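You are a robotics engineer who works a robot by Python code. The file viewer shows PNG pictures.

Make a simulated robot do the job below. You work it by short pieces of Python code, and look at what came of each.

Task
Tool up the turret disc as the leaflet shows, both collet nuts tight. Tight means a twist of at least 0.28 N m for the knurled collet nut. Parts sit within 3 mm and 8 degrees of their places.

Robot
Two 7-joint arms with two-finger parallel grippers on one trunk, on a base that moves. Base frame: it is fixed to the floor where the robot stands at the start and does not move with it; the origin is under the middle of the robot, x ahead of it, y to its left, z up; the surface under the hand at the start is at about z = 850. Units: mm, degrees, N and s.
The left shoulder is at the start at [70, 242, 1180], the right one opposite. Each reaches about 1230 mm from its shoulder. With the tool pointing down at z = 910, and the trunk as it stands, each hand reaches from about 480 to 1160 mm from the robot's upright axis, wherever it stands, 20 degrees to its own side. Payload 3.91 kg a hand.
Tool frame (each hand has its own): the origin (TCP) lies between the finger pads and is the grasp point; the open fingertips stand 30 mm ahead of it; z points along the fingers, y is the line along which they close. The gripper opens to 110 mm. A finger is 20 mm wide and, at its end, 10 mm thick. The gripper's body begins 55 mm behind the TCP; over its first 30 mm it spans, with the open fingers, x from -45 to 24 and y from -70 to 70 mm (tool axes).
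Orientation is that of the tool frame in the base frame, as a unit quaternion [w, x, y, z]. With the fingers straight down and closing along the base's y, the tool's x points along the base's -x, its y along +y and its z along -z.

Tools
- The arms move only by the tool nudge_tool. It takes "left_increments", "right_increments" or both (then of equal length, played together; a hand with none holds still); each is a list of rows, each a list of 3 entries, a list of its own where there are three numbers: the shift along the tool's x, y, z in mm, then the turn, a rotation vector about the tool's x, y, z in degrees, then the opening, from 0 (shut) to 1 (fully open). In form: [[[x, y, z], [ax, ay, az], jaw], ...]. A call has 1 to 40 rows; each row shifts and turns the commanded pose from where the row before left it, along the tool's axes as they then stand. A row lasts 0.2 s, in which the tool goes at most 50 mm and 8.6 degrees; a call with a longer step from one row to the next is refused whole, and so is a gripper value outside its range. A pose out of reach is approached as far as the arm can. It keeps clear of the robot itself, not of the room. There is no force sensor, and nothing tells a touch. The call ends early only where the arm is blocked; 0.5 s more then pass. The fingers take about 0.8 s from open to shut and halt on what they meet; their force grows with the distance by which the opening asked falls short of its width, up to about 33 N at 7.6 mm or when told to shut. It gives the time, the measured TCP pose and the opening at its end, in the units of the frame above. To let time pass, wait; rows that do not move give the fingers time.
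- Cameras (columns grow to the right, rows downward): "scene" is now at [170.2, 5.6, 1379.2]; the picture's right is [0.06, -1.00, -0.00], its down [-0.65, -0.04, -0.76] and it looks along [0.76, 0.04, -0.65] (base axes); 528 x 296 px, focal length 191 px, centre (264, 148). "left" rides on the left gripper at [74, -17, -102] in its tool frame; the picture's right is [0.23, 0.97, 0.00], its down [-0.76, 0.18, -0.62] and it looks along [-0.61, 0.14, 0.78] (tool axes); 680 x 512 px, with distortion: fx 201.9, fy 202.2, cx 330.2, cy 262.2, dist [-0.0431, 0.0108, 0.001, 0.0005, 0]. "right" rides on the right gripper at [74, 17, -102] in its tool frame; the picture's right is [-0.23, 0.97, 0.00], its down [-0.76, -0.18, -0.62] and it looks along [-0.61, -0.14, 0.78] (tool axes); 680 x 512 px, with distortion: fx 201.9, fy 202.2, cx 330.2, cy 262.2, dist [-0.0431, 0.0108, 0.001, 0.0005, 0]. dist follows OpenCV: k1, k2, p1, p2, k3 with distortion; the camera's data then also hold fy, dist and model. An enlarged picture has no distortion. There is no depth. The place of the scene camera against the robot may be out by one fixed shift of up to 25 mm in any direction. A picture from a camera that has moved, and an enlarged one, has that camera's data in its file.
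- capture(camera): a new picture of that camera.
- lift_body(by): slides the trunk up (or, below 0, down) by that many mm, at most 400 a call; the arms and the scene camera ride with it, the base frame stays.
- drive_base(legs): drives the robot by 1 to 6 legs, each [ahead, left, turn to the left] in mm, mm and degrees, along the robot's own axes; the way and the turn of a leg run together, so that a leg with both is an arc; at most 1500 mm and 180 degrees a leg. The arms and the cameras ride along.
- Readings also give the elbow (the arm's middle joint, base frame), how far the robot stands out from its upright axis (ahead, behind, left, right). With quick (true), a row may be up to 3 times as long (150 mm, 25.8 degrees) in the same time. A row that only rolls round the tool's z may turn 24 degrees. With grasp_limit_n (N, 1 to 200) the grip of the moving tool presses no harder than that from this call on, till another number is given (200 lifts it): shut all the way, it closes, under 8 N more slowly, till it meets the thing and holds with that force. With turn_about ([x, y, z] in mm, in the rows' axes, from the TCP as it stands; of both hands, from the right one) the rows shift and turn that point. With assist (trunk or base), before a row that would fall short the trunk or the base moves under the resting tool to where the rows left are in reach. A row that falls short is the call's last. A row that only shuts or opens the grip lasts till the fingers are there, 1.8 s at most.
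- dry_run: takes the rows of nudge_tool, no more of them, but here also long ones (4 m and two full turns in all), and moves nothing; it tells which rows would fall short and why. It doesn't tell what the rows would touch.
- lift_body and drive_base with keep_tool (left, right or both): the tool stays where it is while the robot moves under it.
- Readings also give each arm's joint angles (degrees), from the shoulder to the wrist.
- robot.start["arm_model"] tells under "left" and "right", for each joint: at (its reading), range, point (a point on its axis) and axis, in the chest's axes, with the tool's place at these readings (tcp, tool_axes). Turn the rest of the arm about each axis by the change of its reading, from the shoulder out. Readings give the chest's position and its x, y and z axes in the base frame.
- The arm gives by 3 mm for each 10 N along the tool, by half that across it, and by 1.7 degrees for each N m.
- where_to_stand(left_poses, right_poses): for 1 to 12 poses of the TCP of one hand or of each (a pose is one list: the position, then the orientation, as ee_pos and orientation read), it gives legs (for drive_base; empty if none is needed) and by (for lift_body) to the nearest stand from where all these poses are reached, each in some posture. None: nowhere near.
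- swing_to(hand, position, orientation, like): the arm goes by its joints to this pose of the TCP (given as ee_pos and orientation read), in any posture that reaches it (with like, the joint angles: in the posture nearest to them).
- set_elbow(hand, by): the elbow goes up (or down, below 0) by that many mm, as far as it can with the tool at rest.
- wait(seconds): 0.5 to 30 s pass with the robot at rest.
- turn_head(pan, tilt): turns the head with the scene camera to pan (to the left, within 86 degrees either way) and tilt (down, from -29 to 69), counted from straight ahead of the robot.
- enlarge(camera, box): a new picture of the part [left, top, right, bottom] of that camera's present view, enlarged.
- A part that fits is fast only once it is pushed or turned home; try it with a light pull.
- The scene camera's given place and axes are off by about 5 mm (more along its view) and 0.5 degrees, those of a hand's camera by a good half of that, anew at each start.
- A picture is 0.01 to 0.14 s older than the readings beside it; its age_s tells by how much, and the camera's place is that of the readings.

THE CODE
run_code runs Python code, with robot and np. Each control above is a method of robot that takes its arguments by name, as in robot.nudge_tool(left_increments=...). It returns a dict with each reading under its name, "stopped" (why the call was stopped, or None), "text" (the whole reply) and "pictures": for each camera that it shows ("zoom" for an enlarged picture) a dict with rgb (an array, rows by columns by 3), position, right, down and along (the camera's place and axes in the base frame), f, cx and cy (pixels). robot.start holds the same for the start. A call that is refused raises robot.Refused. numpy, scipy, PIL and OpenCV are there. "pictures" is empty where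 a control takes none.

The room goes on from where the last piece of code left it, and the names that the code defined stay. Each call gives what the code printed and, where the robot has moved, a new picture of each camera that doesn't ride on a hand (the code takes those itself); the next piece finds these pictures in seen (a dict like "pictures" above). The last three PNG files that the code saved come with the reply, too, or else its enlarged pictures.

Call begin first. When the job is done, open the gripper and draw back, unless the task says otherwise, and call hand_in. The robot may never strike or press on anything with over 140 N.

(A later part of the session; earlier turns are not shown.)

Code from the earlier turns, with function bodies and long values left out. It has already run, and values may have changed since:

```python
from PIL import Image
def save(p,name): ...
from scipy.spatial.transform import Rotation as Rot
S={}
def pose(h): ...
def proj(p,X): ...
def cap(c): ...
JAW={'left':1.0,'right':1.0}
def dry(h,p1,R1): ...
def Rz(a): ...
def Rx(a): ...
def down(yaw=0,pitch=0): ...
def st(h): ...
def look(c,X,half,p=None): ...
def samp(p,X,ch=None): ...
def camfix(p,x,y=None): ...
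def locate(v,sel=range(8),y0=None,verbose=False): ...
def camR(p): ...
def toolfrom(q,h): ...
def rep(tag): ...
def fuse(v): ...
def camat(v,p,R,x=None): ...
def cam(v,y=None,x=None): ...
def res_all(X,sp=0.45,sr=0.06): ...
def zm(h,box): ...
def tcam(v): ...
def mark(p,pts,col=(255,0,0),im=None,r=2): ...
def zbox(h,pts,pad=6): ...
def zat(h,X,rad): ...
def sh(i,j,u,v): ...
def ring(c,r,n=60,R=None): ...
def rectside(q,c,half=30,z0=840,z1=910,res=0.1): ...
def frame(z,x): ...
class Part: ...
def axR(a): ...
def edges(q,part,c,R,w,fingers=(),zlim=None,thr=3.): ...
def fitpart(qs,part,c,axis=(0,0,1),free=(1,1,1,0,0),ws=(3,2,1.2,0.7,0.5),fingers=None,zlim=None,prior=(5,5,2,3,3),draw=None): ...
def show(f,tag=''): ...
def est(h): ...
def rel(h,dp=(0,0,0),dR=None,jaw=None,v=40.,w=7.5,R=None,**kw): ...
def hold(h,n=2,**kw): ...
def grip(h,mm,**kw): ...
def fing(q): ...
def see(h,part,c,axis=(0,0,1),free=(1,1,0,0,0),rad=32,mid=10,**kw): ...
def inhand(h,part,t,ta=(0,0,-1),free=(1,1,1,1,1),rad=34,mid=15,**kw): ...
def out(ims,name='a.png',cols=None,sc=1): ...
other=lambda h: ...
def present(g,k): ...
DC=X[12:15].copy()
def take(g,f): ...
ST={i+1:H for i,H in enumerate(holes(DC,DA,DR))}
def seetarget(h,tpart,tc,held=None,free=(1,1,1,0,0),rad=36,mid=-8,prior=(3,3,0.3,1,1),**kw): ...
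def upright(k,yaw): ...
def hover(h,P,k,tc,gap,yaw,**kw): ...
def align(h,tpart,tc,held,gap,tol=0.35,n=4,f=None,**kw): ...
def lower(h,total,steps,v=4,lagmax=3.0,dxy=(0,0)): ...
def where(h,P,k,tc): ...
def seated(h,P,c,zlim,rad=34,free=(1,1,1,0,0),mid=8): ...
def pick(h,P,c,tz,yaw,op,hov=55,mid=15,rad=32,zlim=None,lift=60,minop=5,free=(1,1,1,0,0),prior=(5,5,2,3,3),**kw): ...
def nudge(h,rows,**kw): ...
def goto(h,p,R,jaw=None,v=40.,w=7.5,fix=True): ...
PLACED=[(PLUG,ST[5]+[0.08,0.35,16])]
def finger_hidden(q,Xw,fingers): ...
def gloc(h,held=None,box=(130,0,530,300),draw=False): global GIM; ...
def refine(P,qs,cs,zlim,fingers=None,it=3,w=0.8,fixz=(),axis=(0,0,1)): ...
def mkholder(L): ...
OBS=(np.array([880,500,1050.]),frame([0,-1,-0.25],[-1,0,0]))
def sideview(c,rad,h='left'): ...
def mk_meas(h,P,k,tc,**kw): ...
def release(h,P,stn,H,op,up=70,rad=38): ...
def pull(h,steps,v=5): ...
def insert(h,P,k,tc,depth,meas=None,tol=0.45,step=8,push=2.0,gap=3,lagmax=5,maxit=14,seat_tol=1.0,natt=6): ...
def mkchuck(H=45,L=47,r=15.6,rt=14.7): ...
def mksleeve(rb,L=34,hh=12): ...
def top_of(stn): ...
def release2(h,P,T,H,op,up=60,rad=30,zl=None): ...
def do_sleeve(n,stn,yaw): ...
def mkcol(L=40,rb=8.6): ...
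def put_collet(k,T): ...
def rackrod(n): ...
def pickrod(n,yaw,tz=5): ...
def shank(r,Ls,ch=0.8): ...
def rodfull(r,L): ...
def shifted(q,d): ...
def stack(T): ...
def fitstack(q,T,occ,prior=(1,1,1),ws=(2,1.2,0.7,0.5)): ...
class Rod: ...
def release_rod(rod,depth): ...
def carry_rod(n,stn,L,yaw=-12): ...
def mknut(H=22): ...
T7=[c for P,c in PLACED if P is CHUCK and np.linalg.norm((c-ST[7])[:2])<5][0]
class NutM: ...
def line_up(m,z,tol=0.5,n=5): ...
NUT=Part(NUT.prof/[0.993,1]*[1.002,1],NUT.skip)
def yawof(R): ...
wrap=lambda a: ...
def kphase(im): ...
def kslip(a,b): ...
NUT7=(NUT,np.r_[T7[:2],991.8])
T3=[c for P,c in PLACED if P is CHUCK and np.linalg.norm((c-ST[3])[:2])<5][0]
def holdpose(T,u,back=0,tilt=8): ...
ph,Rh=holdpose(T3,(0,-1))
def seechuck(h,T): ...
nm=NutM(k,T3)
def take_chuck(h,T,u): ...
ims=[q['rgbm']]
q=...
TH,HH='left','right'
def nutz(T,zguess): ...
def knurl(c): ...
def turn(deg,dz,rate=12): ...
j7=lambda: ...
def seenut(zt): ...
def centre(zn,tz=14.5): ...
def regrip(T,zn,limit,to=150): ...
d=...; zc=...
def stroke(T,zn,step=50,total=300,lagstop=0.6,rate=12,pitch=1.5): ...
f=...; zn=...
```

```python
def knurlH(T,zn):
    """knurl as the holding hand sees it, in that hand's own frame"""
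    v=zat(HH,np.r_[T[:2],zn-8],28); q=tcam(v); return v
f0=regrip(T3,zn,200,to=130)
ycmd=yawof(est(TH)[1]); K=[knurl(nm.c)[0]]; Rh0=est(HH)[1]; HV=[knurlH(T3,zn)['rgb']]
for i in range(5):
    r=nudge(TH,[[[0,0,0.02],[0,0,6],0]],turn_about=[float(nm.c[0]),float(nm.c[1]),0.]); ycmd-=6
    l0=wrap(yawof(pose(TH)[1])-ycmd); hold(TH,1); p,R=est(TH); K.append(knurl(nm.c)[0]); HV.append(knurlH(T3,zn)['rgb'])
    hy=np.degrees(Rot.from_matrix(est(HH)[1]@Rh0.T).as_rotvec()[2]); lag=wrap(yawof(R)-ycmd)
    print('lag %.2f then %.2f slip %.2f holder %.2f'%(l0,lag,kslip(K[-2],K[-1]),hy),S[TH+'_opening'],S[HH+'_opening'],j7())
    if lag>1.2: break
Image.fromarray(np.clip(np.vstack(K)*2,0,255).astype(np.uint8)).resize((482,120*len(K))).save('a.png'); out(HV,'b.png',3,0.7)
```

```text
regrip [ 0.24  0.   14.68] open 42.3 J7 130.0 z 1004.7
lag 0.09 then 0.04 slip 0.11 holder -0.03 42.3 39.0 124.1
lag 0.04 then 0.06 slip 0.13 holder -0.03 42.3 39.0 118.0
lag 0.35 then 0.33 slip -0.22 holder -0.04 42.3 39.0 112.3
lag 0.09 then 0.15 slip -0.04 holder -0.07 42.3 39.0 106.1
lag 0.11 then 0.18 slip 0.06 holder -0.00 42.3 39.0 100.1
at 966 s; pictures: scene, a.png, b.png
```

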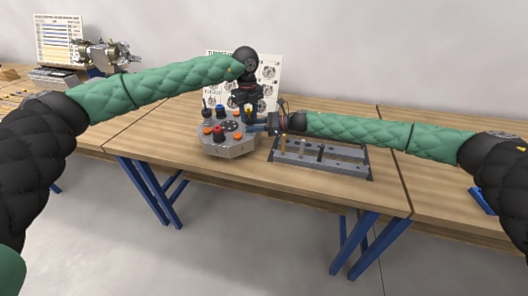

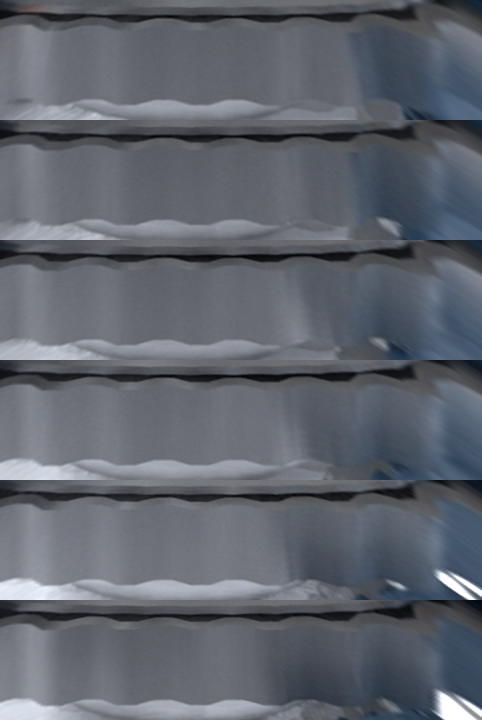

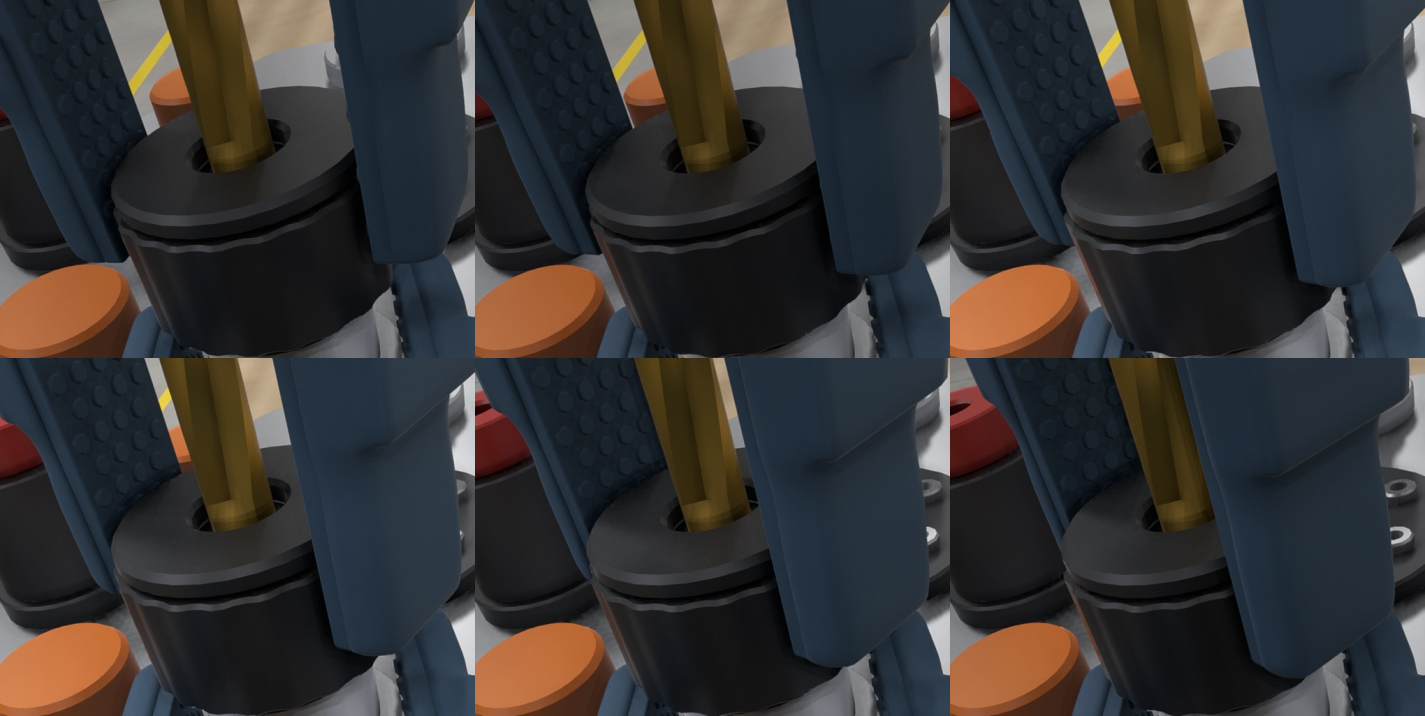

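```python
LOG=[]
def stroke(T,zn,step=25,total=300,lagstop=0.7,rate=12.5,pitch=1.5):
    ycmd=yawof(est(TH)[1]); K0=knurl(nm.c)[0]; done=0; Rh0=est(HH)[1]; f=None
    while done<total-1 and j7()-step>-165:
        r=turn(step,pitch*step/360,rate); ycmd-=step; done+=step
        f=nutz(T,zn); zn=f['c'][2]; p,R=est(TH); lag=wrap(yawof(R)-ycmd); g=seenut(nm.c[2]); nm.c=g['c']; K1=knurl(nm.c)[0]; sl=kslip(K0,K1); K0=K1
        hy=np.degrees(Rot.from_matrix(est(HH)[1]@Rh0.T).as_rotvec()[2]); LOG.append((K1,f))
        print('  turned',done,'nut top %.2f'%zn,'lag %.2f slip %.2f holder %.2f'%(lag,sl,hy),'hand',nm.c.round(1),'tcp',(p-T).round(1),'open',S[TH+'_opening'],S[HH+'_opening'])
        if lag>lagstop or abs(sl)>2 or abs(hy)>0.6 or r['stopped']: return zn,True,f
    return zn,False,f
zn,tight,f=stroke(T3,zn,total=250)
if not tight:
    regrip(T3,zn,200); zn,tight,f=stroke(T3,zn)
out(f['ims'])
```

```text
turned 25 nut top 989.53 lag -0.07 slip 0.18 holder -0.03 hand [ 0.1  0.  14.8] tcp [ 0.2 -0.  31.6] open 42.3 39.0
  turned 50 nut top 989.25 lag -0.17 slip 0.26 holder -0.05 hand [ 0.1  0.1 14.7] tcp [ 0.1  0.8 31.8] open 42.3 39.0
  turned 75 nut top 988.74 lag -0.06 slip -0.03 holder -0.06 hand [ 0.1  0.1 14.6] tcp [ 0.3  0.1 31.1] open 42.3 39.0
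  turned 100 nut top 989.02 lag 0.18 slip 0.17 holder -0.10 hand [ 0.1  0.1 14.8] tcp [ 0.6  0.7 31.2] open 42.3 39.0
  turned 125 nut top 988.80 lag 0.02 slip 0.00 holder -0.09 hand [-0.   0.1 14.9] tcp [ 0.3  0.8 31.2] open 42.3 39.0
  turned 150 nut top 988.76 lag -0.10 slip 0.16 holder -0.05 hand [ 0.   0.1 15. ] tcp [ 0.7  0.3 31.6] open 42.3 39.0
  turned 175 nut top 988.83 lag -0.30 slip 0.44 holder -0.04 hand [ 0.1  0.1 14.8] tcp [ 0.8  0.6 31.3] open 42.3 39.0
  turned 200 nut top 988.60 lag -0.12 slip 0.55 holder -0.01 hand [ 0.3  0.1 14.6] tcp [-0.   0.5 30.4] open 42.3 39.0
  turned 225 nut top 988.63 lag -0.12 slip -0.05 holder 0.06 hand [ 0.3  0.  14.5] tcp [-0.2  0.2 29.6] open 42.3 39.0
  turned 250 nut top 988.36 lag 0.03 slip 0.25 holder 0.06 hand [ 0.2  0.1 14.6] tcp [-0.1  0.6 29.8] open 41.9 39.0
regrip [-0.31  0.03 15.15] open 42.2 J7 150.0 z 1002.8
  turned 25 nut top 988.07 lag -0.02 slip -0.10 holder -0.11 hand [-0.4 -0.  15.3] tcp [ 0.2 -0.5 30.1] open 42.2 39.0
  turned 50 nut top 988.24 lag -0.04 slip 8.30 holder -0.16 hand [-0.7  0.  15. ] tcp [ 1.3 -0.6 30.1] open 41.3 39.0
at 987 s; pictures: scene, a.png
```

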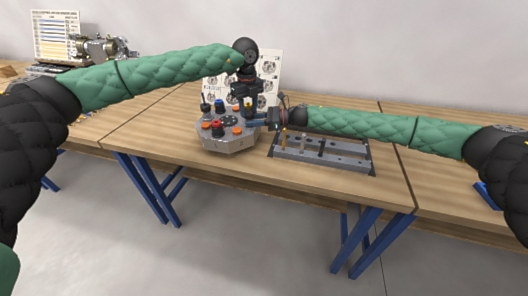

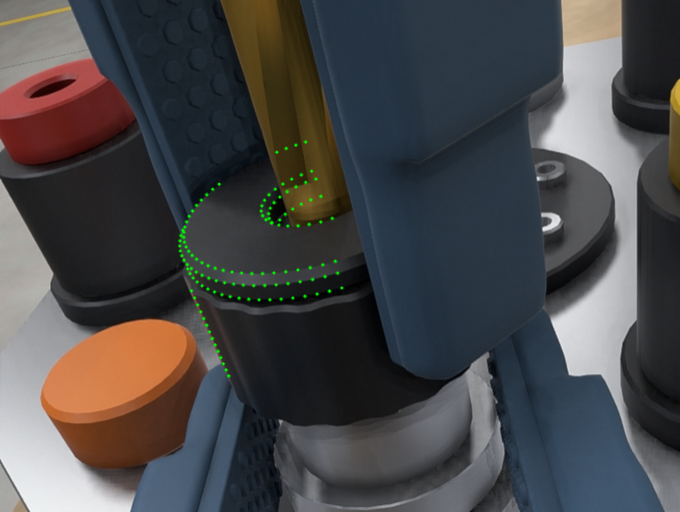

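```python
def probe(T,zn,steps,show_=True):
    ycmd=yawof(est(TH)[1]); K=[knurl(nm.c)[0]]; Rh0=est(HH)[1]; HV=[knurlH(T,zn)['rgb']]; J0=np.array(S[HH+'_joint angles'])
    for s_ in steps:
        r=nudge(TH,[[[0,0,0.0],[0,0,s_],0]],turn_about=[float(nm.c[0]),float(nm.c[1]),0.]); ycmd-=s_
        p,R=est(TH); nm.c=seenut(nm.c[2])['c']; K.append(knurl(nm.c)[0]); HV.append(knurlH(T,zn)['rgb'])
        hy=np.degrees(Rot.from_matrix(est(HH)[1]@Rh0.T).as_rotvec()[2]); lag=wrap(yawof(R)-ycmd)
        print('step',s_,'lag %.2f slip %.2f holder %.2f'%(lag,kslip(K[-2],K[-1]),hy),nm.c.round(1),S[TH+'_opening'],S[HH+'_opening'],j7(),S['time_s'])
        if lag>2: break
    Image.fromarray(np.clip(np.vstack(K)*2,0,255).astype(np.uint8)).resize((482,120*len(K))).save('a.png'); out(HV,'b.png',3,0.7)
Image.fromarray(np.clip(np.vstack([l[0] for l in LOG[-4:]])*2,0,255).astype(np.uint8)).resize((482,480)).save('c.png')
probe(T3,zn,[3,3,3,3,3])
```

```text
step 3 lag 0.21 slip -0.12 holder -0.07 [-0.7 -0.  14.9] 41.3 39.0 97.1 987.3
step 3 lag 0.65 slip 0.03 holder -0.09 [-0.6 -0.  14.9] 41.3 39.0 94.5 987.7
step 3 lag 0.61 slip -0.05 holder -0.16 [-0.6 -0.  14.9] 41.3 39.0 91.6 988.2
step 3 lag 0.44 slip 0.06 holder -0.21 [-0.6  0.  14.9] 41.3 39.0 88.3 988.8
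step 3 lag 0.67 slip 0.01 holder -0.27 [-0.6 -0.  14.8] 41.3 39.0 85.6 989.3
at 989 s; pictures: scene, c.png, a.png, b.png
```

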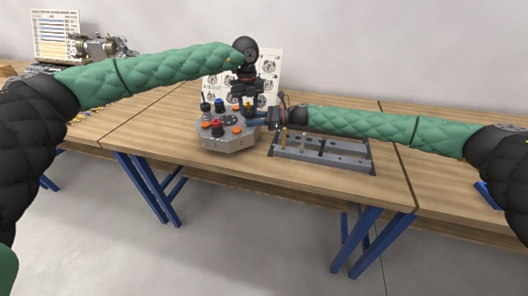

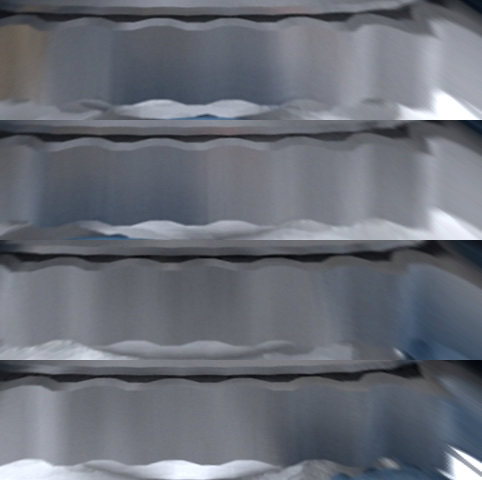

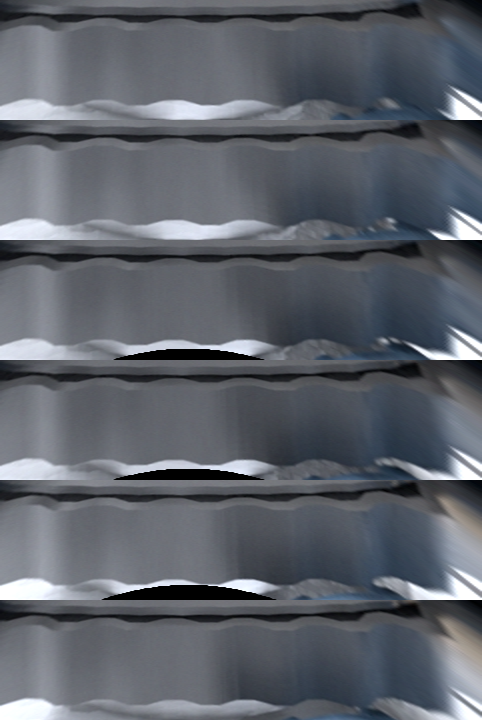

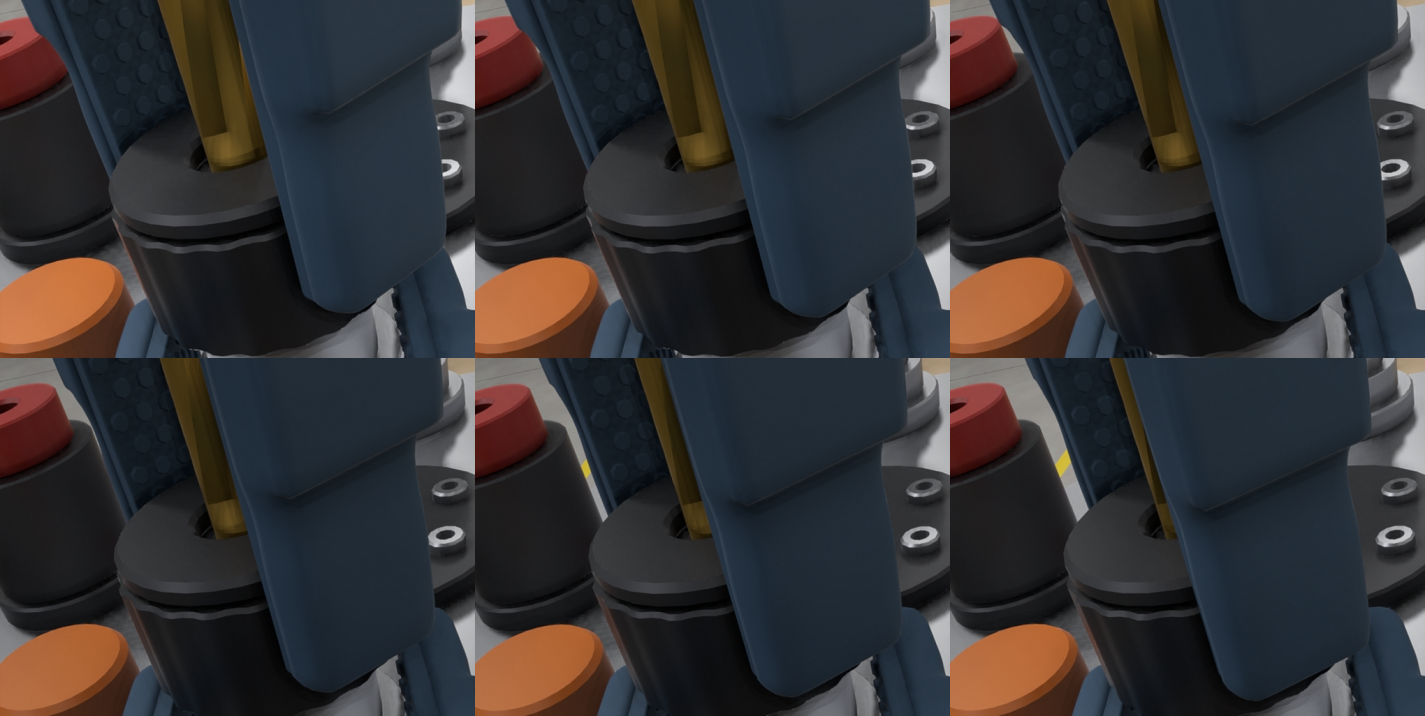

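```python
yref=yawof(est(TH)[1])-0.6; RHref=Rz(0.27)@est(HH)[1]
def tighten(T,zn,steps,stop=1.5):
    global yref
    K=[knurl(nm.c)[0]]; HV=[knurlH(T,zn)['rgb']]
    for s_ in steps:
        r=nudge(TH,[[[0,0,0.0],[0,0,s_],0]],turn_about=[float(nm.c[0]),float(nm.c[1]),0.]); yref-=s_
        p,R=est(TH); nm.c=seenut(nm.c[2])['c']; K.append(knurl(nm.c)[0]); HV.append(knurlH(T,zn)['rgb'])
        hy=np.degrees(Rot.from_matrix(est(HH)[1]@RHref.T).as_rotvec()[2]); lag=wrap(yawof(R)-yref); sl=kslip(K[-2],K[-1])
        print('step',s_,'lag %.2f slip %.2f holder %.2f'%(lag,sl,hy),nm.c.round(1),S[TH+'_opening'],S[HH+'_opening'],j7(),S['time_s'])
        if lag>stop or r['stopped']: break
    out([HV[0],HV[len(HV)//2],HV[-1]],'b.png',3,0.8); return lag
tighten(T3,zn,[4]*10)
```

```text
step 4 lag 0.78 slip -0.03 holder -0.32 [-0.6 -0.  15. ] 41.3 39.0 81.8 989.8
step 4 lag 0.72 slip -2.31 holder -0.36 [ 0.4 -0.4 13.7] 41.3 39.0 77.8 990.2
step 4 lag 0.44 slip 1.26 holder -0.38 [-0.5 -0.1 14.8] 41.3 39.0 73.4 990.8
step 4 lag 0.77 slip -2.11 holder -0.47 [ 0.5 -0.4 13.6] 41.3 39.0 69.8 991.2
step 4 lag 0.64 slip 0.32 holder -0.54 [ 0.1 -0.3 14. ] 41.3 39.0 65.5 991.8
step 4 lag 1.13 slip 0.14 holder -0.45 [ 0.  -0.3 14. ] 41.3 39.0 62.0 992.2
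step 4 lag 0.71 slip -0.08 holder -0.47 [-0.5 -0.1 14.7] 41.3 39.0 57.7 992.8
step 4 lag 0.87 slip 0.40 holder -0.60 [-0.7  0.  14.8] 41.3 39.0 53.7 993.3
step 4 lag 0.95 slip 0.06 holder -0.57 [-0.9  0.  15. ] 41.3 39.2 49.9 993.8
step 4 lag 1.25 slip 0.14 holder -0.59 [-0.8 -0.  15. ] 41.3 39.0 46.2 994.2
at 994 s; pictures: scene, b.png
```

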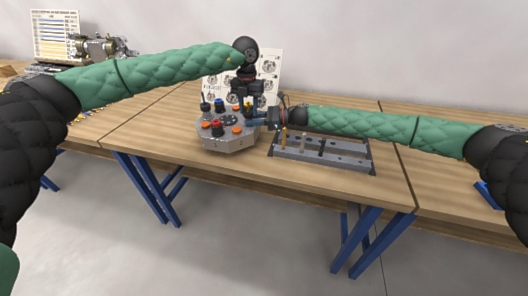

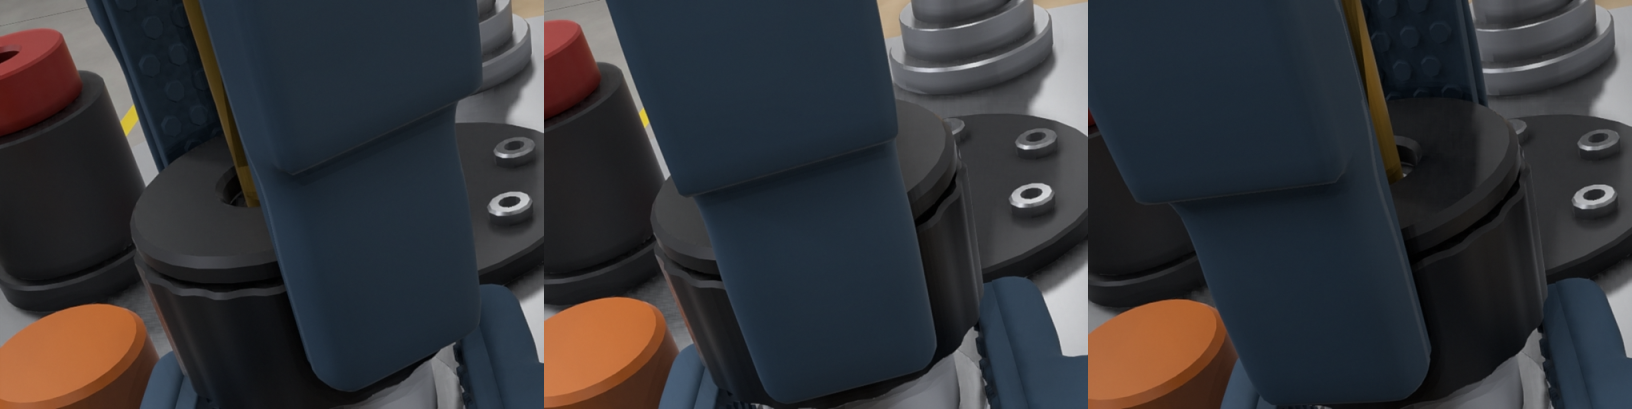

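```python
tighten(T3,zn,[4]*7,stop=1.7)
```

```text
step 4 lag 1.17 slip -0.07 holder -0.77 [-0.8  0.  14.9] 41.3 39.1 42.1 994.7
step 4 lag 1.17 slip 0.50 holder -0.82 [-0.9  0.  14.9] 41.3 38.8 38.0 995.2
step 4 lag 1.13 slip 0.19 holder -0.83 [-0.7 -0.1 14.4] 41.3 38.9 34.0 995.7
step 4 lag 1.01 slip 0.17 holder -0.79 [-0.8 -0.1 14.6] 41.3 38.9 30.0 996.3
step 4 lag 1.34 slip 0.12 holder -0.88 [-0.8 -0.1 14.5] 41.3 39.1 26.3 996.8
step 4 lag 1.27 slip -0.17 holder -0.87 [-1.  -0.  14.7] 41.3 39.1 22.3 997.3
step 4 lag 1.22 slip 0.22 holder -0.89 [-0.9 -0.  14.8] 41.3 39.1 18.3 997.9
at 998 s; pictures: scene, b.png
```

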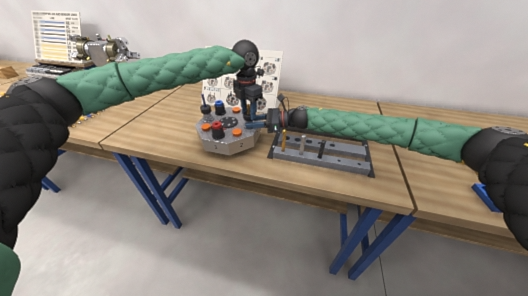

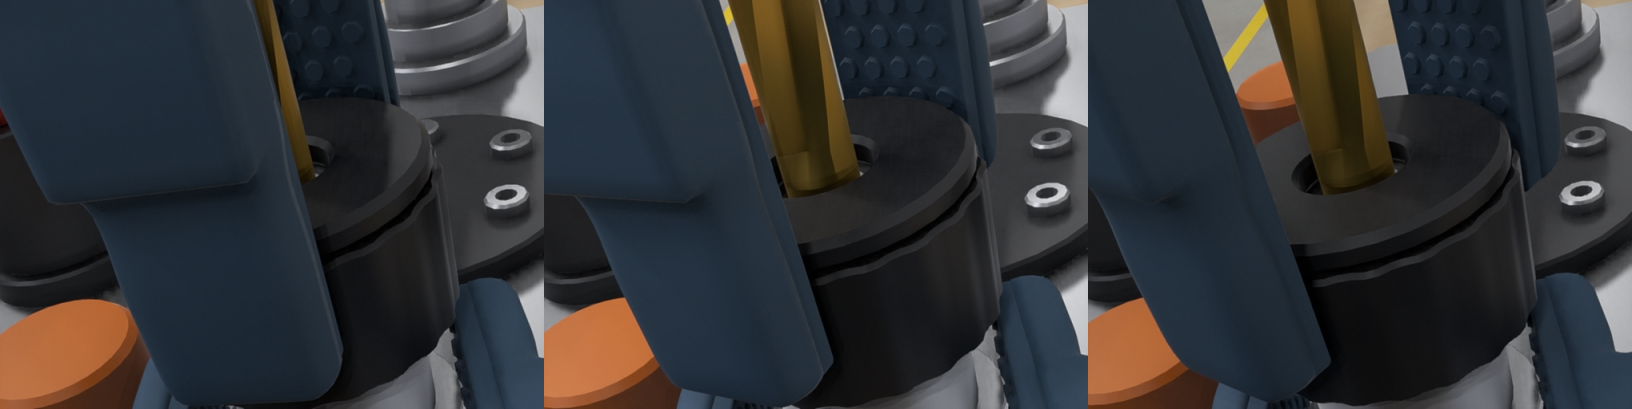

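```python
def letgo():
    a=est(TH)[1]; b=est(HH)[1]; grip(TH,56); hold(TH,2); a2=est(TH)[1]; b2=est(HH)[1]
    s1=np.degrees(Rot.from_matrix(a2@a.T).as_rotvec()[2]); s2=np.degrees(Rot.from_matrix(b2@b.T).as_rotvec()[2])
    print('spring-back turner %.2f deg (%.2f Nm), holder %.2f deg (%.2f Nm)'%(s1,abs(s1)/1.7,s2,abs(s2)/1.7))
letgo()
f=nutz(T3,zn); zn3=f['c'][2]; print('nut top',zn3)
rel(TH,[0,0,110],v=15)
b=est(HH)[1]; grip(HH,54); hold(HH,1); print('holder rest',np.degrees(Rot.from_matrix(est(HH)[1]@b.T).as_rotvec()).round(2))
rel(HH,-Rh[:,2]*70,v=10); hold(HH,1)
PLACED.append((NUT,np.r_[T3[:2],zn3]))
q,y=seechuck(HH,T3); q2=cam(zat(HH,T3+[0,0,5],60)); q2=shifted(q2,y)
Image.fromarray(rectside(q2,T3,40,T3[2]-55,T3[2]+65,0.15)).save('a.png')
```

```text
spring-back turner -1.02 deg (0.60 Nm), holder 1.12 deg (0.66 Nm)
nut top 988.1401694725101
holder rest [-0.02  0.05  0.06]
at 1006 s; pictures: scene, a.png
```

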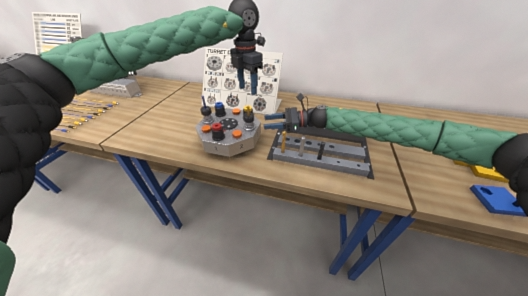

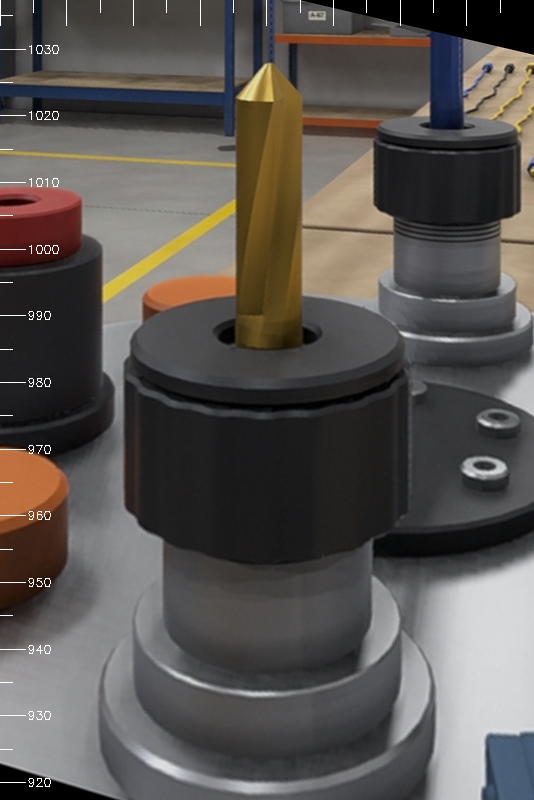

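```python
rel('right',[0,0,130],v=20)
goto('right',[820,-180,1140],frame([0,1,-0.5],[-1,0,0]),fix=False)
goto('right',[800,-200,1150],down(0),fix=False)
p,R=pose('left'); goto('left',[p[0],p[1],1140],R,fix=False)
goto('left',[850,420,1140],down(60),fix=False); goto('left',[850,470,1140],down(0),fix=False)
ph7,Rh7=holdpose(T7,(0,1)); pre7=holdpose(T7,(0,1),70)[0]
goto('left',[855,450,1130],frame([0,-1,-0.5],[-1,0,0.3]),fix=False)
print(dry('left',pre7+[0,40,120],Rh7))
goto('left',pre7+[0,40,120],Rh7,jaw=54/110,fix=False); st('left')
print(dry('left',pre7,Rh7)); goto('left',pre7,Rh7,v=12); st('left')
q,y=seechuck('left',T7); print(y.round(2),(q['p']-pre7).round(2))
out([q['rgbm'],cap('left')['rgb']])
```

```text
every row is in reach
left [ 853.5  412.1 1081.2] z [-0.005 -0.99  -0.141] yaw 89.7 open 54.2 J [73.6, 61.1, -71.8, 78.4, -17.5, 74.8, -86.4] t 1025.3
every row is in reach
left [856.1 375.7 961. ] z [ 0.002 -0.99  -0.14 ] yaw 90.1 open 54.2 J [65.6, 58.0, -72.5, 77.6, -18.1, 70.9, -94.3] t 1029.1
[-0.26 -0.71  1.81] [0.85 0.23 1.18]
at 1029 s; pictures: scene, a.png
```

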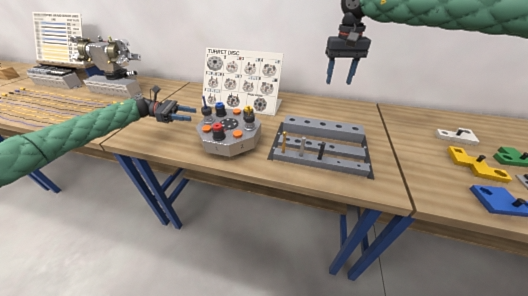

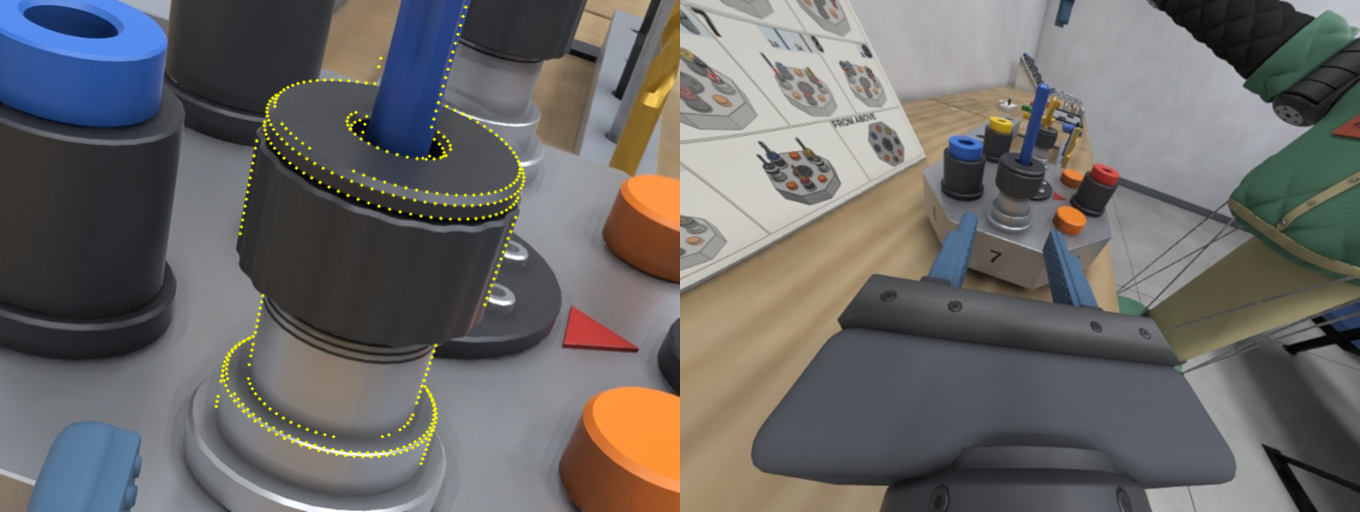

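```python
TH,HH='right','left'
goto('right',[T7[0],T7[1],1140],down(20),jaw=56/110,fix=False); st('right')
goto('right',[T7[0],T7[1],1090],down(20),v=15)
zn=991.8
f=see('right',NUT,np.r_[T7[:2],zn],free=(1,1,0,0,0),rad=36); show(f); print(f['t'].round(2))
assert np.hypot(*f['t'][:2])<3
rel('right',f['R']@(f['t']-[0,0,30]),v=12); hold('right',1); centre(zn,30); rel('right',[0,0,-15],v=6); hold('right',1); f=centre(zn,15); print(f['c'].round(2)); ims=f['ims']
q=take_chuck('left',T7,(0,1)); ims.append(q['rgbm'])
if np.abs(q['p']-ph7).max()<1.3:
    print('open',grip('left',0,grasp_limit_n=200))
PLACED[:]=[x for x in PLACED if x is not NUT7]
out(ims); save(look('scene',T7+[0,30,10],40),'b.png')
```

```text
right [ 854.8  283.7 1142.1] z [-0.002 -0.    -1.   ] yaw 20.1 open 56.2 J [105.4, -5.5, -96.2, 58.6, -73.3, 91.1, -136.5] t 1032.3
 c [854.64 285.1  991.8 ] a [0. 0. 1.] err 0.11 n 254/302
[  0.88   0.09 100.27]
[-0.35 -0.28 14.5 ]
  at [ 0.88 68.79 10.99] y [-0.11 -0.46  0.81] tilt 0.08
  at [-0.26 38.52  5.12] y [0.2  0.06 1.03] tilt 0.13
  at [ 0.94 12.48  0.64] y [ 0.51 -1.26 -0.07] tilt 0.04
  at [-0.86 -1.44  1.24] y [-0.35 -0.15  1.49] tilt 0.18
  at [-0.35  0.04  0.31] y [ 1.   -0.71  1.2 ] tilt 0.16
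  at [-0.35  0.04  0.3 ]
open 39.5
at 1048 s; pictures: scene, a.png, b.png
```

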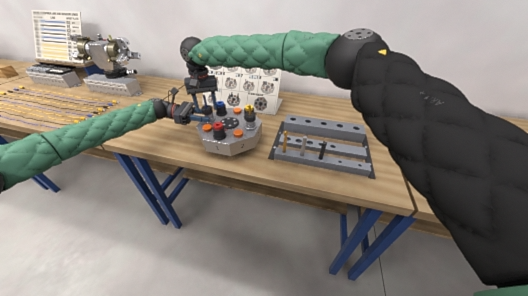

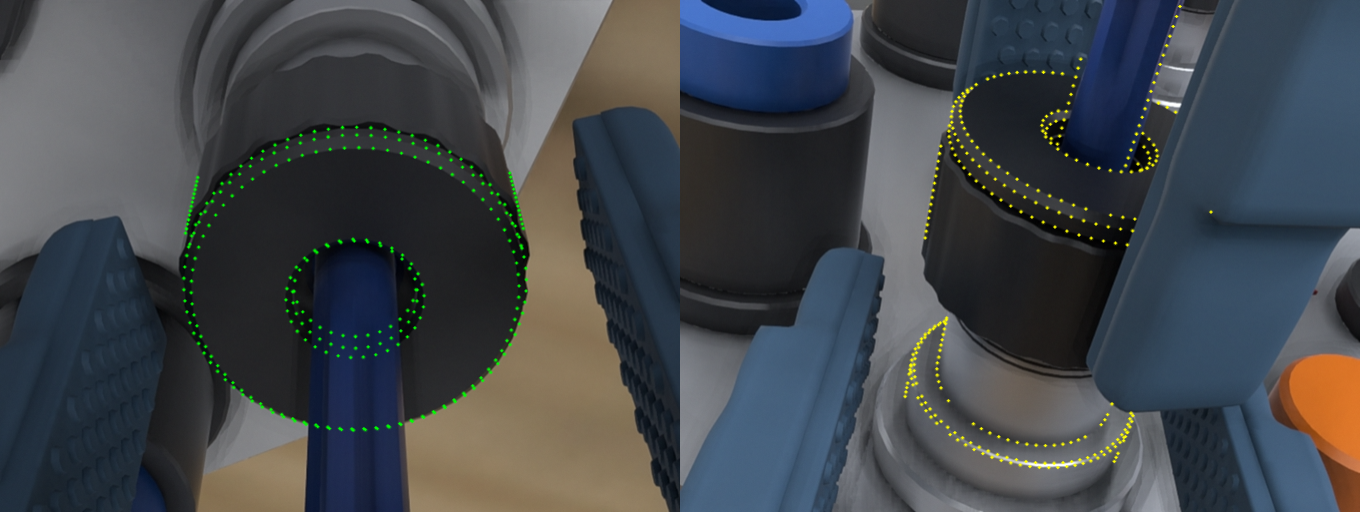

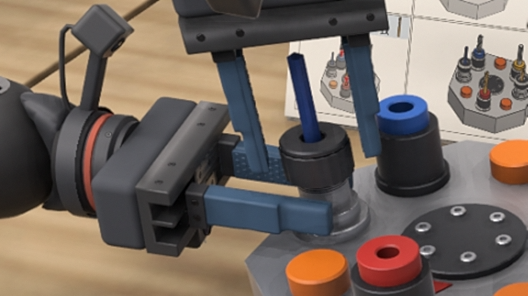

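```python
def stroke(T,zn,step=25,total=300,lagstop=0.7,rate=12.5,pitch=1.5):
    global yref,RHref
    yref=yawof(est(TH)[1]); K0=knurl(nm.c)[0]; done=0; RHref=est(HH)[1]; f=None
    while done<total-1 and j7()-step>-165:
        r=turn(step,pitch*step/360,rate); yref-=step; done+=step
        f=nutz(T,zn); zn=f['c'][2]; p,R=est(TH); lag=wrap(yawof(R)-yref); g=seenut(nm.c[2]); nm.c=g['c']; K1=knurl(nm.c)[0]; sl=kslip(K0,K1); K0=K1
        hy=np.degrees(Rot.from_matrix(est(HH)[1]@RHref.T).as_rotvec()[2]); LOG.append((K1,f))
        print('  turned',done,'nut top %.2f'%zn,'lag %.2f slip %.2f holder %.2f'%(lag,sl,hy),'hand',nm.c.round(1),'tcp',(p-T).round(1),'open',S[TH+'_opening'],S[HH+'_opening'])
        if lag>lagstop or abs(hy)>0.5 or r['stopped']: return zn,True,f
    return zn,False,f
for s_ in range(2):
    regrip(T7,zn,200); zn,tight,f=stroke(T7,zn,step=50)
    if tight: break
out(f['ims'])
```

```text
regrip [-0.66  0.06 14.58] open 41.2 J7 149.2 z 1004.4
  turned 50 nut top 990.98 lag 0.07 slip -0.06 holder 0.00 hand [-0.7  0.1 14.6] tcp [-1.7  0.3 33. ] open 41.2 39.5
  turned 100 nut top 990.48 lag 0.12 slip -0.11 holder -0.01 hand [-0.6  0.1 14.6] tcp [-1.2  1.5 32.1] open 41.2 39.5
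  turned 150 nut top 990.25 lag 0.25 slip -0.07 holder 0.04 hand [-0.5  0.1 14.5] tcp [-0.9  1.2 31.6] open 41.2 39.5
  turned 200 nut top 990.65 lag -0.12 slip 0.04 holder 0.09 hand [-0.6  0.1 14.5] tcp [ 0.2 -0.2 32.3] open 41.2 39.5
  turned 250 nut top 990.22 lag -0.05 slip 0.40 holder 0.13 hand [-0.6  0.1 14.6] tcp [-0.  -0.1 31.3] open 41.2 39.5
  turned 300 nut top 989.37 lag -0.24 slip 0.20 holder 0.21 hand [-0.6  0.  14.6] tcp [-1.2 -0.7 31.6] open 41.2 39.5
regrip [ 0.11  0.09 13.78] open 41.8 J7 143.6 z 1003.3
  turned 50 nut top 989.78 lag 0.17 slip -0.63 holder 0.00 hand [-0.   0.1 13.7] tcp [-0.8 -0.2 31.2] open 41.9 39.5
  turned 100 nut top 989.38 lag -0.20 slip -0.18 holder -0.13 hand [-0.1  0.  13.9] tcp [-1.3 -0.5 30.6] open 41.9 39.5
  turned 150 nut top 989.25 lag 0.02 slip -0.35 holder -0.09 hand [-0.2  0.  13.9] tcp [-1.  -0.1 31.2] open 41.9 39.5
  turned 200 nut top 989.92 lag -0.12 slip -0.37 holder -0.14 hand [-0.   0.1 13.6] tcp [-1.5  0.3 29.5] open 41.5 39.5
  turned 250 nut top 988.35 lag -0.09 slip 0.21 holder -0.09 hand [-0.   0.1 13.6] tcp [-1.7 -0.2 29.8] open 41.5 39.5
  turned 300 nut top 988.46 lag -0.10 slip -1.00 holder -0.10 hand [ 0.6  0.1 13.4] tcp [-1.   0.2 29.1] open 41.5 39.5
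at 1076 s; pictures: scene, a.png
```

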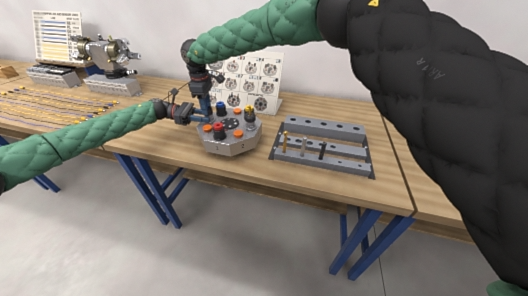

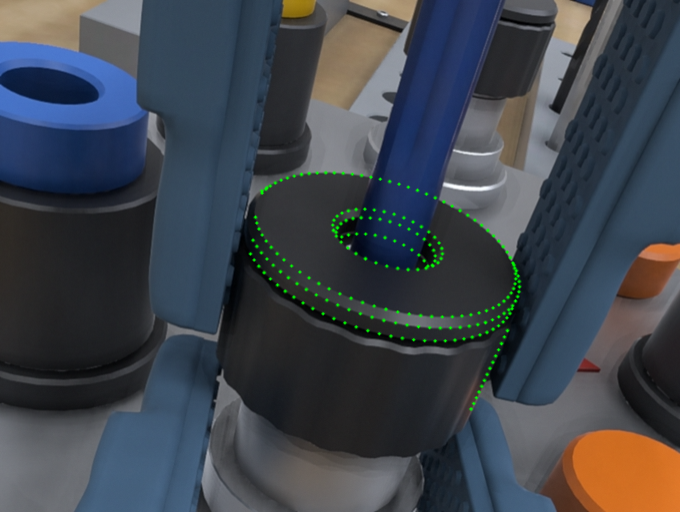

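```python
regrip(T7,zn,200); zn,tight,f=stroke(T7,zn,step=20)
out(f['ims']); print(tight,j7())
```

```text
regrip [ 0.71  0.13 15.03] open 41.1 J7 144.1 z 1003.7
  turned 20 nut top 989.23 lag -0.02 slip -0.19 holder 0.01 hand [ 0.8  0.1 14.9] tcp [ 0.3 -0.1 31.8] open 41.1 39.5
  turned 40 nut top 988.66 lag -0.04 slip 0.06 holder -0.00 hand [ 0.7  0.1 15. ] tcp [ 0.1 -0.6 31.6] open 41.1 39.5
  turned 60 nut top 988.59 lag -0.10 slip 0.08 holder 0.01 hand [ 0.8  0.2 14.9] tcp [-0.7 -0.5 31.4] open 41.1 39.5
  turned 80 nut top 987.87 lag 0.09 slip 0.05 holder 0.05 hand [ 0.7  0.2 14.9] tcp [-1.3 -1.4 31. ] open 41.1 39.5
  turned 100 nut top 987.75 lag -0.12 slip -0.27 holder -0.00 hand [ 0.7  0.1 15.1] tcp [-1.  -1.  30.7] open 41.1 39.5
  turned 120 nut top 988.67 lag -0.16 slip 0.05 holder -0.05 hand [ 0.6  0.1 15.2] tcp [-1.2 -0.4 31. ] open 41.1 39.5
  turned 140 nut top 987.64 lag 0.17 slip 0.09 holder 0.03 hand [ 0.6  0.1 15.2] tcp [-1.8 -1.  30.8] open 41.1 39.5
  turned 160 nut top 988.10 lag 0.08 slip 0.00 holder 0.02 hand [ 0.6  0.1 15.1] tcp [-1.9  0.5 29.5] open 41.1 39.5
  turned 180 nut top 988.81 lag 0.13 slip -0.07 holder 0.03 hand [ 0.6  0.1 15. ] tcp [-1.8  0.7 29.8] open 41.1 39.5
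  turned 200 nut top 988.53 lag 0.15 slip 0.13 holder -0.04 hand [ 0.6  0.1 15.2] tcp [-2.2  0.5 29.7] open 41.1 39.5
  turned 220 nut top 988.32 lag 0.23 slip 0.15 holder -0.03 hand [ 0.5  0.1 15.2] tcp [-1.8  0.4 29.2] open 41.1 39.5
  turned 240 nut top 987.98 lag 0.28 slip -0.03 holder -0.34 hand [ 0.5  0.1 15.1] tcp [-2.1  0.1 29.2] open 41.1 39.5
  turned 260 nut top 988.02 lag 0.79 slip -0.15 holder -0.47 hand [ 0.5  0.  15.1] tcp [-1.5  0.6 29.2] open 41.1 39.5
True -111.6
at 1098 s; pictures: scene, a.png
```

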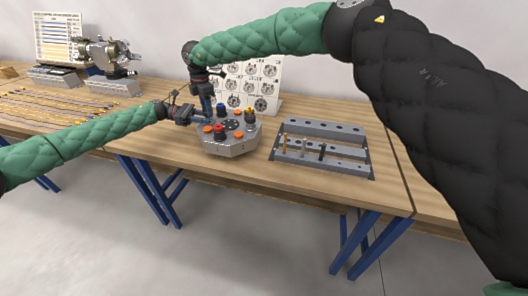

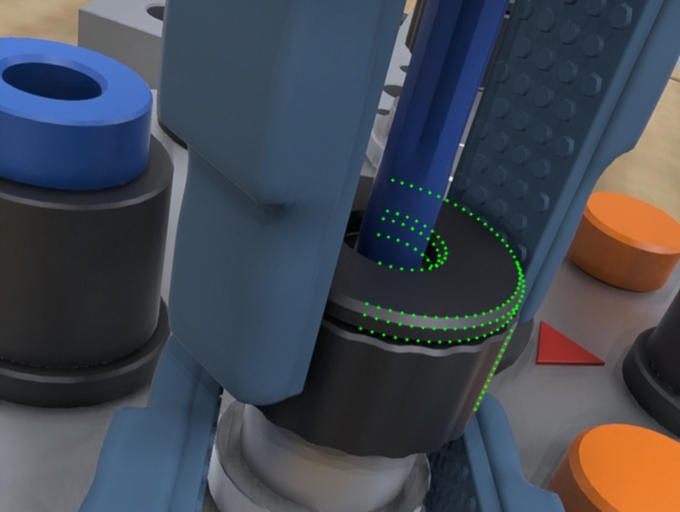

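```python
tighten(T7,zn,[4]*11,stop=1.6)
```

```text
step 4 lag 0.96 slip 0.00 holder -0.54 [ 0.5  0.  15.1] 41.1 39.5 -115.4 1098.4
step 4 lag 0.92 slip -0.02 holder -0.55 [ 0.5  0.  15.2] 41.1 39.5 -119.2 1098.9
step 4 lag 0.68 slip 0.10 holder -0.61 [ 0.5  0.  15.2] 41.1 39.5 -123.4 1099.5
step 4 lag 0.79 slip 0.15 holder -0.65 [ 0.6  0.1 15.1] 41.1 39.5 -127.1 1100.1
step 4 lag 1.09 slip 0.01 holder -0.71 [ 0.6  0.1 15. ] 41.1 39.5 -130.7 1100.5
step 4 lag 0.86 slip -0.04 holder -0.78 [ 0.6  0.1 15.1] 41.1 39.7 -134.8 1101.1
step 4 lag 0.36 slip 0.19 holder -0.23 [ 0.6  0.1 15. ] 41.1 39.4 -139.2 1102.3
step 4 lag 0.76 slip 0.04 holder -0.29 [ 0.6  0.1 15.1] 41.1 38.8 -142.8 1102.8
step 4 lag 1.14 slip 0.17 holder -0.85 [ 0.6  0.1 15. ] 41.1 39.0 -146.2 1103.3
step 4 lag 1.27 slip 0.00 holder -0.81 [ 0.6  0.1 15. ] 41.1 39.0 -149.9 1103.8
step 4 lag 1.17 slip -0.08 holder -0.80 [ 0.6  0.1 15. ] 41.1 39.0 -153.7 1104.4
at 1104 s; pictures: scene, b.png
```

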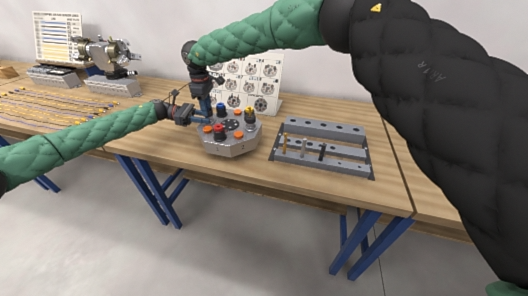

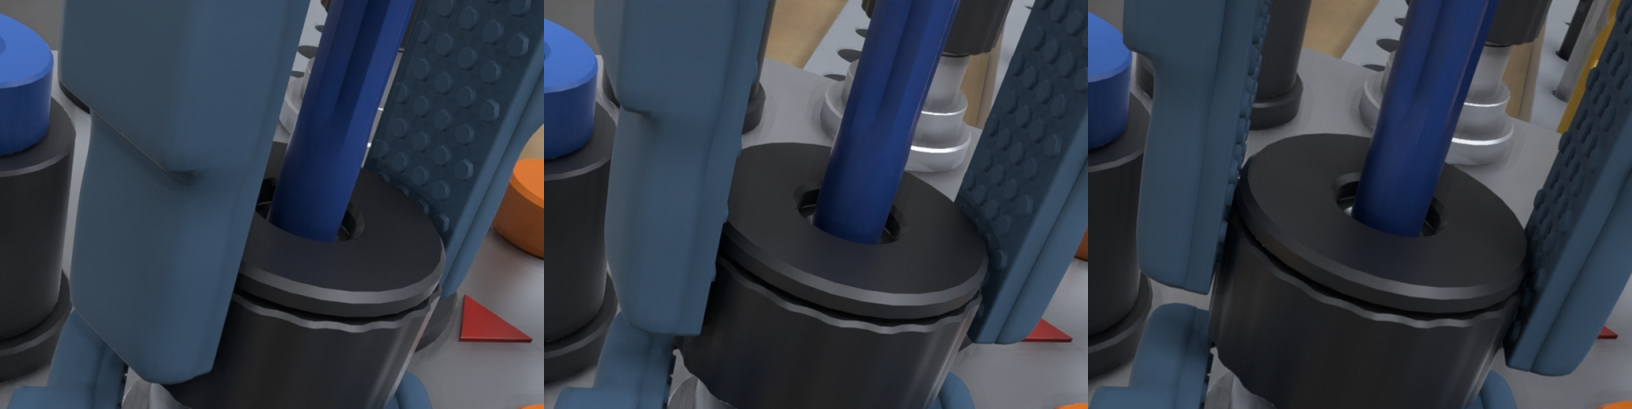

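```python
tighten(T7,zn,[4]*2,stop=1.6)
letgo()
f=nutz(T7,zn); zn7=f['c'][2]; print('nut top',zn7)
centre(zn7,15)
rel(TH,[0,0,120],v=12)
grip(HH,54); hold(HH,1); rel(HH,-Rh7[:,2]*70,v=10); hold(HH,1)
PLACED.append((NUT,np.r_[T7[:2],zn7]))
q,y=seechuck(HH,T7); q2=cam(zat(HH,T7+[0,0,15],70)); q2=shifted(q2,y)
Image.fromarray(rectside(q2,T7,40,T7[2]-55,T7[2]+85,0.17)).save('a.png')
```

```text
step 4 lag 1.21 slip 0.29 holder -0.86 [ 0.7  0.1 15. ] 41.1 39.0 -157.4 1104.9
step 4 lag 1.29 slip -0.04 holder -0.89 [ 0.6  0.1 15.1] 41.1 38.8 -161.3 1105.5
spring-back turner -1.04 deg (0.61 Nm), holder 0.94 deg (0.55 Nm)
nut top 989.3246518047993
at 1114 s; pictures: scene, b.png, a.png
```

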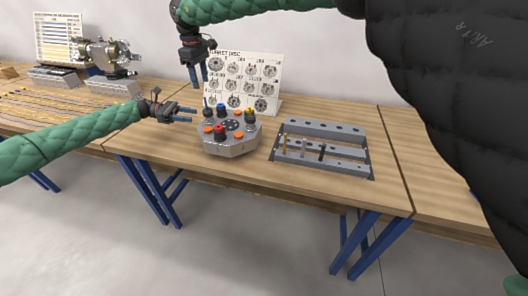

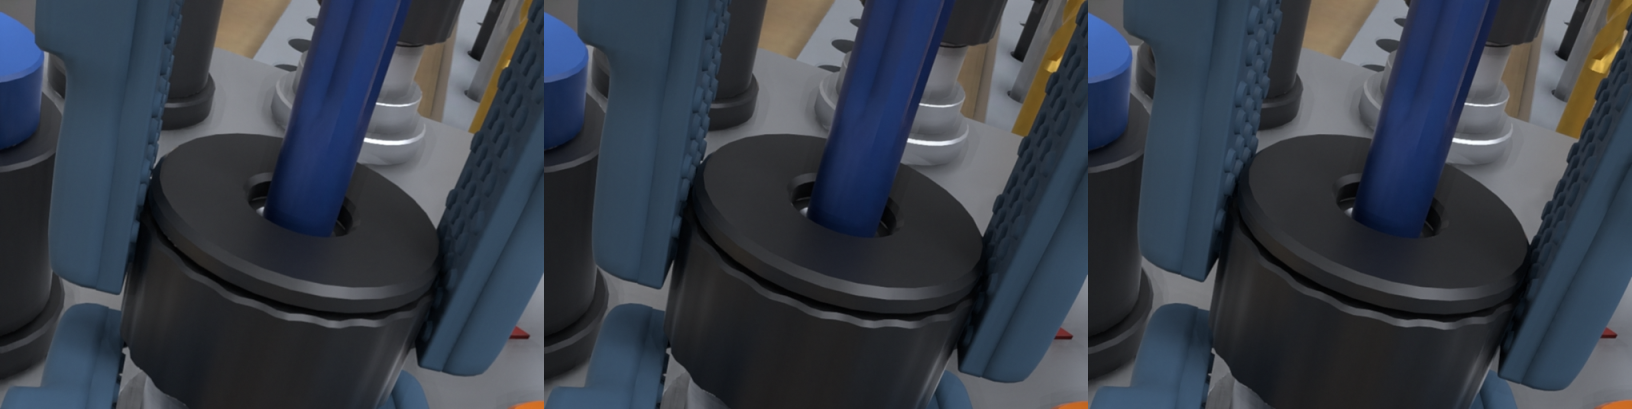

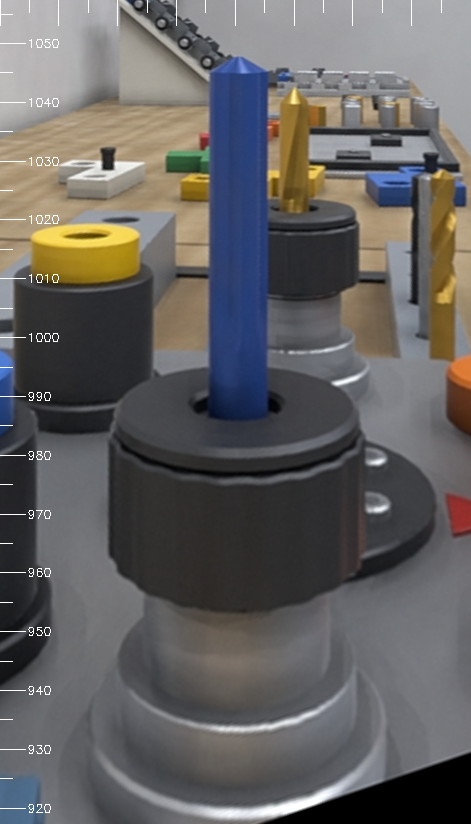

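```python
rel('left',[0,40,120],v=20); goto('left',[870,480,1080],frame([0,-1,-0.25],[-1,0,1]),jaw=1,fix=False); goto('left',*OBS,fix=False); hold('left',2)
p,R=pose('right'); goto('right',[p[0],p[1]-60,1180],R,fix=False)
y_=yawof(R); print(y_)
for a_,yy in((-190,120),(-100,0),(-12,-160)): goto('right',[780,yy,1180],down(a_),fix=False)
st('right'); hold('left',1)
PLACED[-1]=(NUT,np.r_[T7[:2],988.1])
def sidecheck(stn,H=130,half=32,res=0.15,h='left'):
    # the camera is placed by the disc's other parts
    p,R,y,n,e=gloc(h,box=GBOX); v=zat(h,ST[stn]+[0,0,H/2-8],H/2+4); q=camat(v,p,R); print(stn,'loc',y.round(2),n,round(e,2))
    return rectside(q,ST[stn],half,DC[2]-15,DC[2]-15+H+10,res)
uv=proj(cap('left'),[DC+[0,0,20]+125*np.array([np.cos(a),np.sin(a),0]) for a in np.arange(0,6.3,.5)]+[DC+[0,90,120]]); GBOX=[*np.maximum(uv.min(0),0),*uv.max(0)]; print(GBOX)
Image.fromarray(np.hstack([sidecheck(s_) for s_ in (7,3,6)])).save('a.png'); out([GIM],'b.png')
```

```text
78.07102579749377
right [ 781.6 -157.9 1181.6] z [ 0.002 -0.    -1.   ] yaw -11.8 open 56.0 J [106.1, 40.8, -90.2, 99.5, -76.8, 97.7, -108.4] t 1129.5
[np.float64(301.85814417213044), np.float64(33.670279625034794), np.float64(393.1305776792492), np.float64(203.8724370272309)]
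7 loc [ 1.63  2.07  0.47 -0.03  0.27 -0.31] 2986 0.35
3 loc [ 1.65  2.08  0.48 -0.03  0.27 -0.32] 2997 0.35
6 loc [ 1.62  2.09  0.42 -0.04  0.27 -0.31] 2996 0.35
at 1130 s; pictures: scene, a.png, b.png
```

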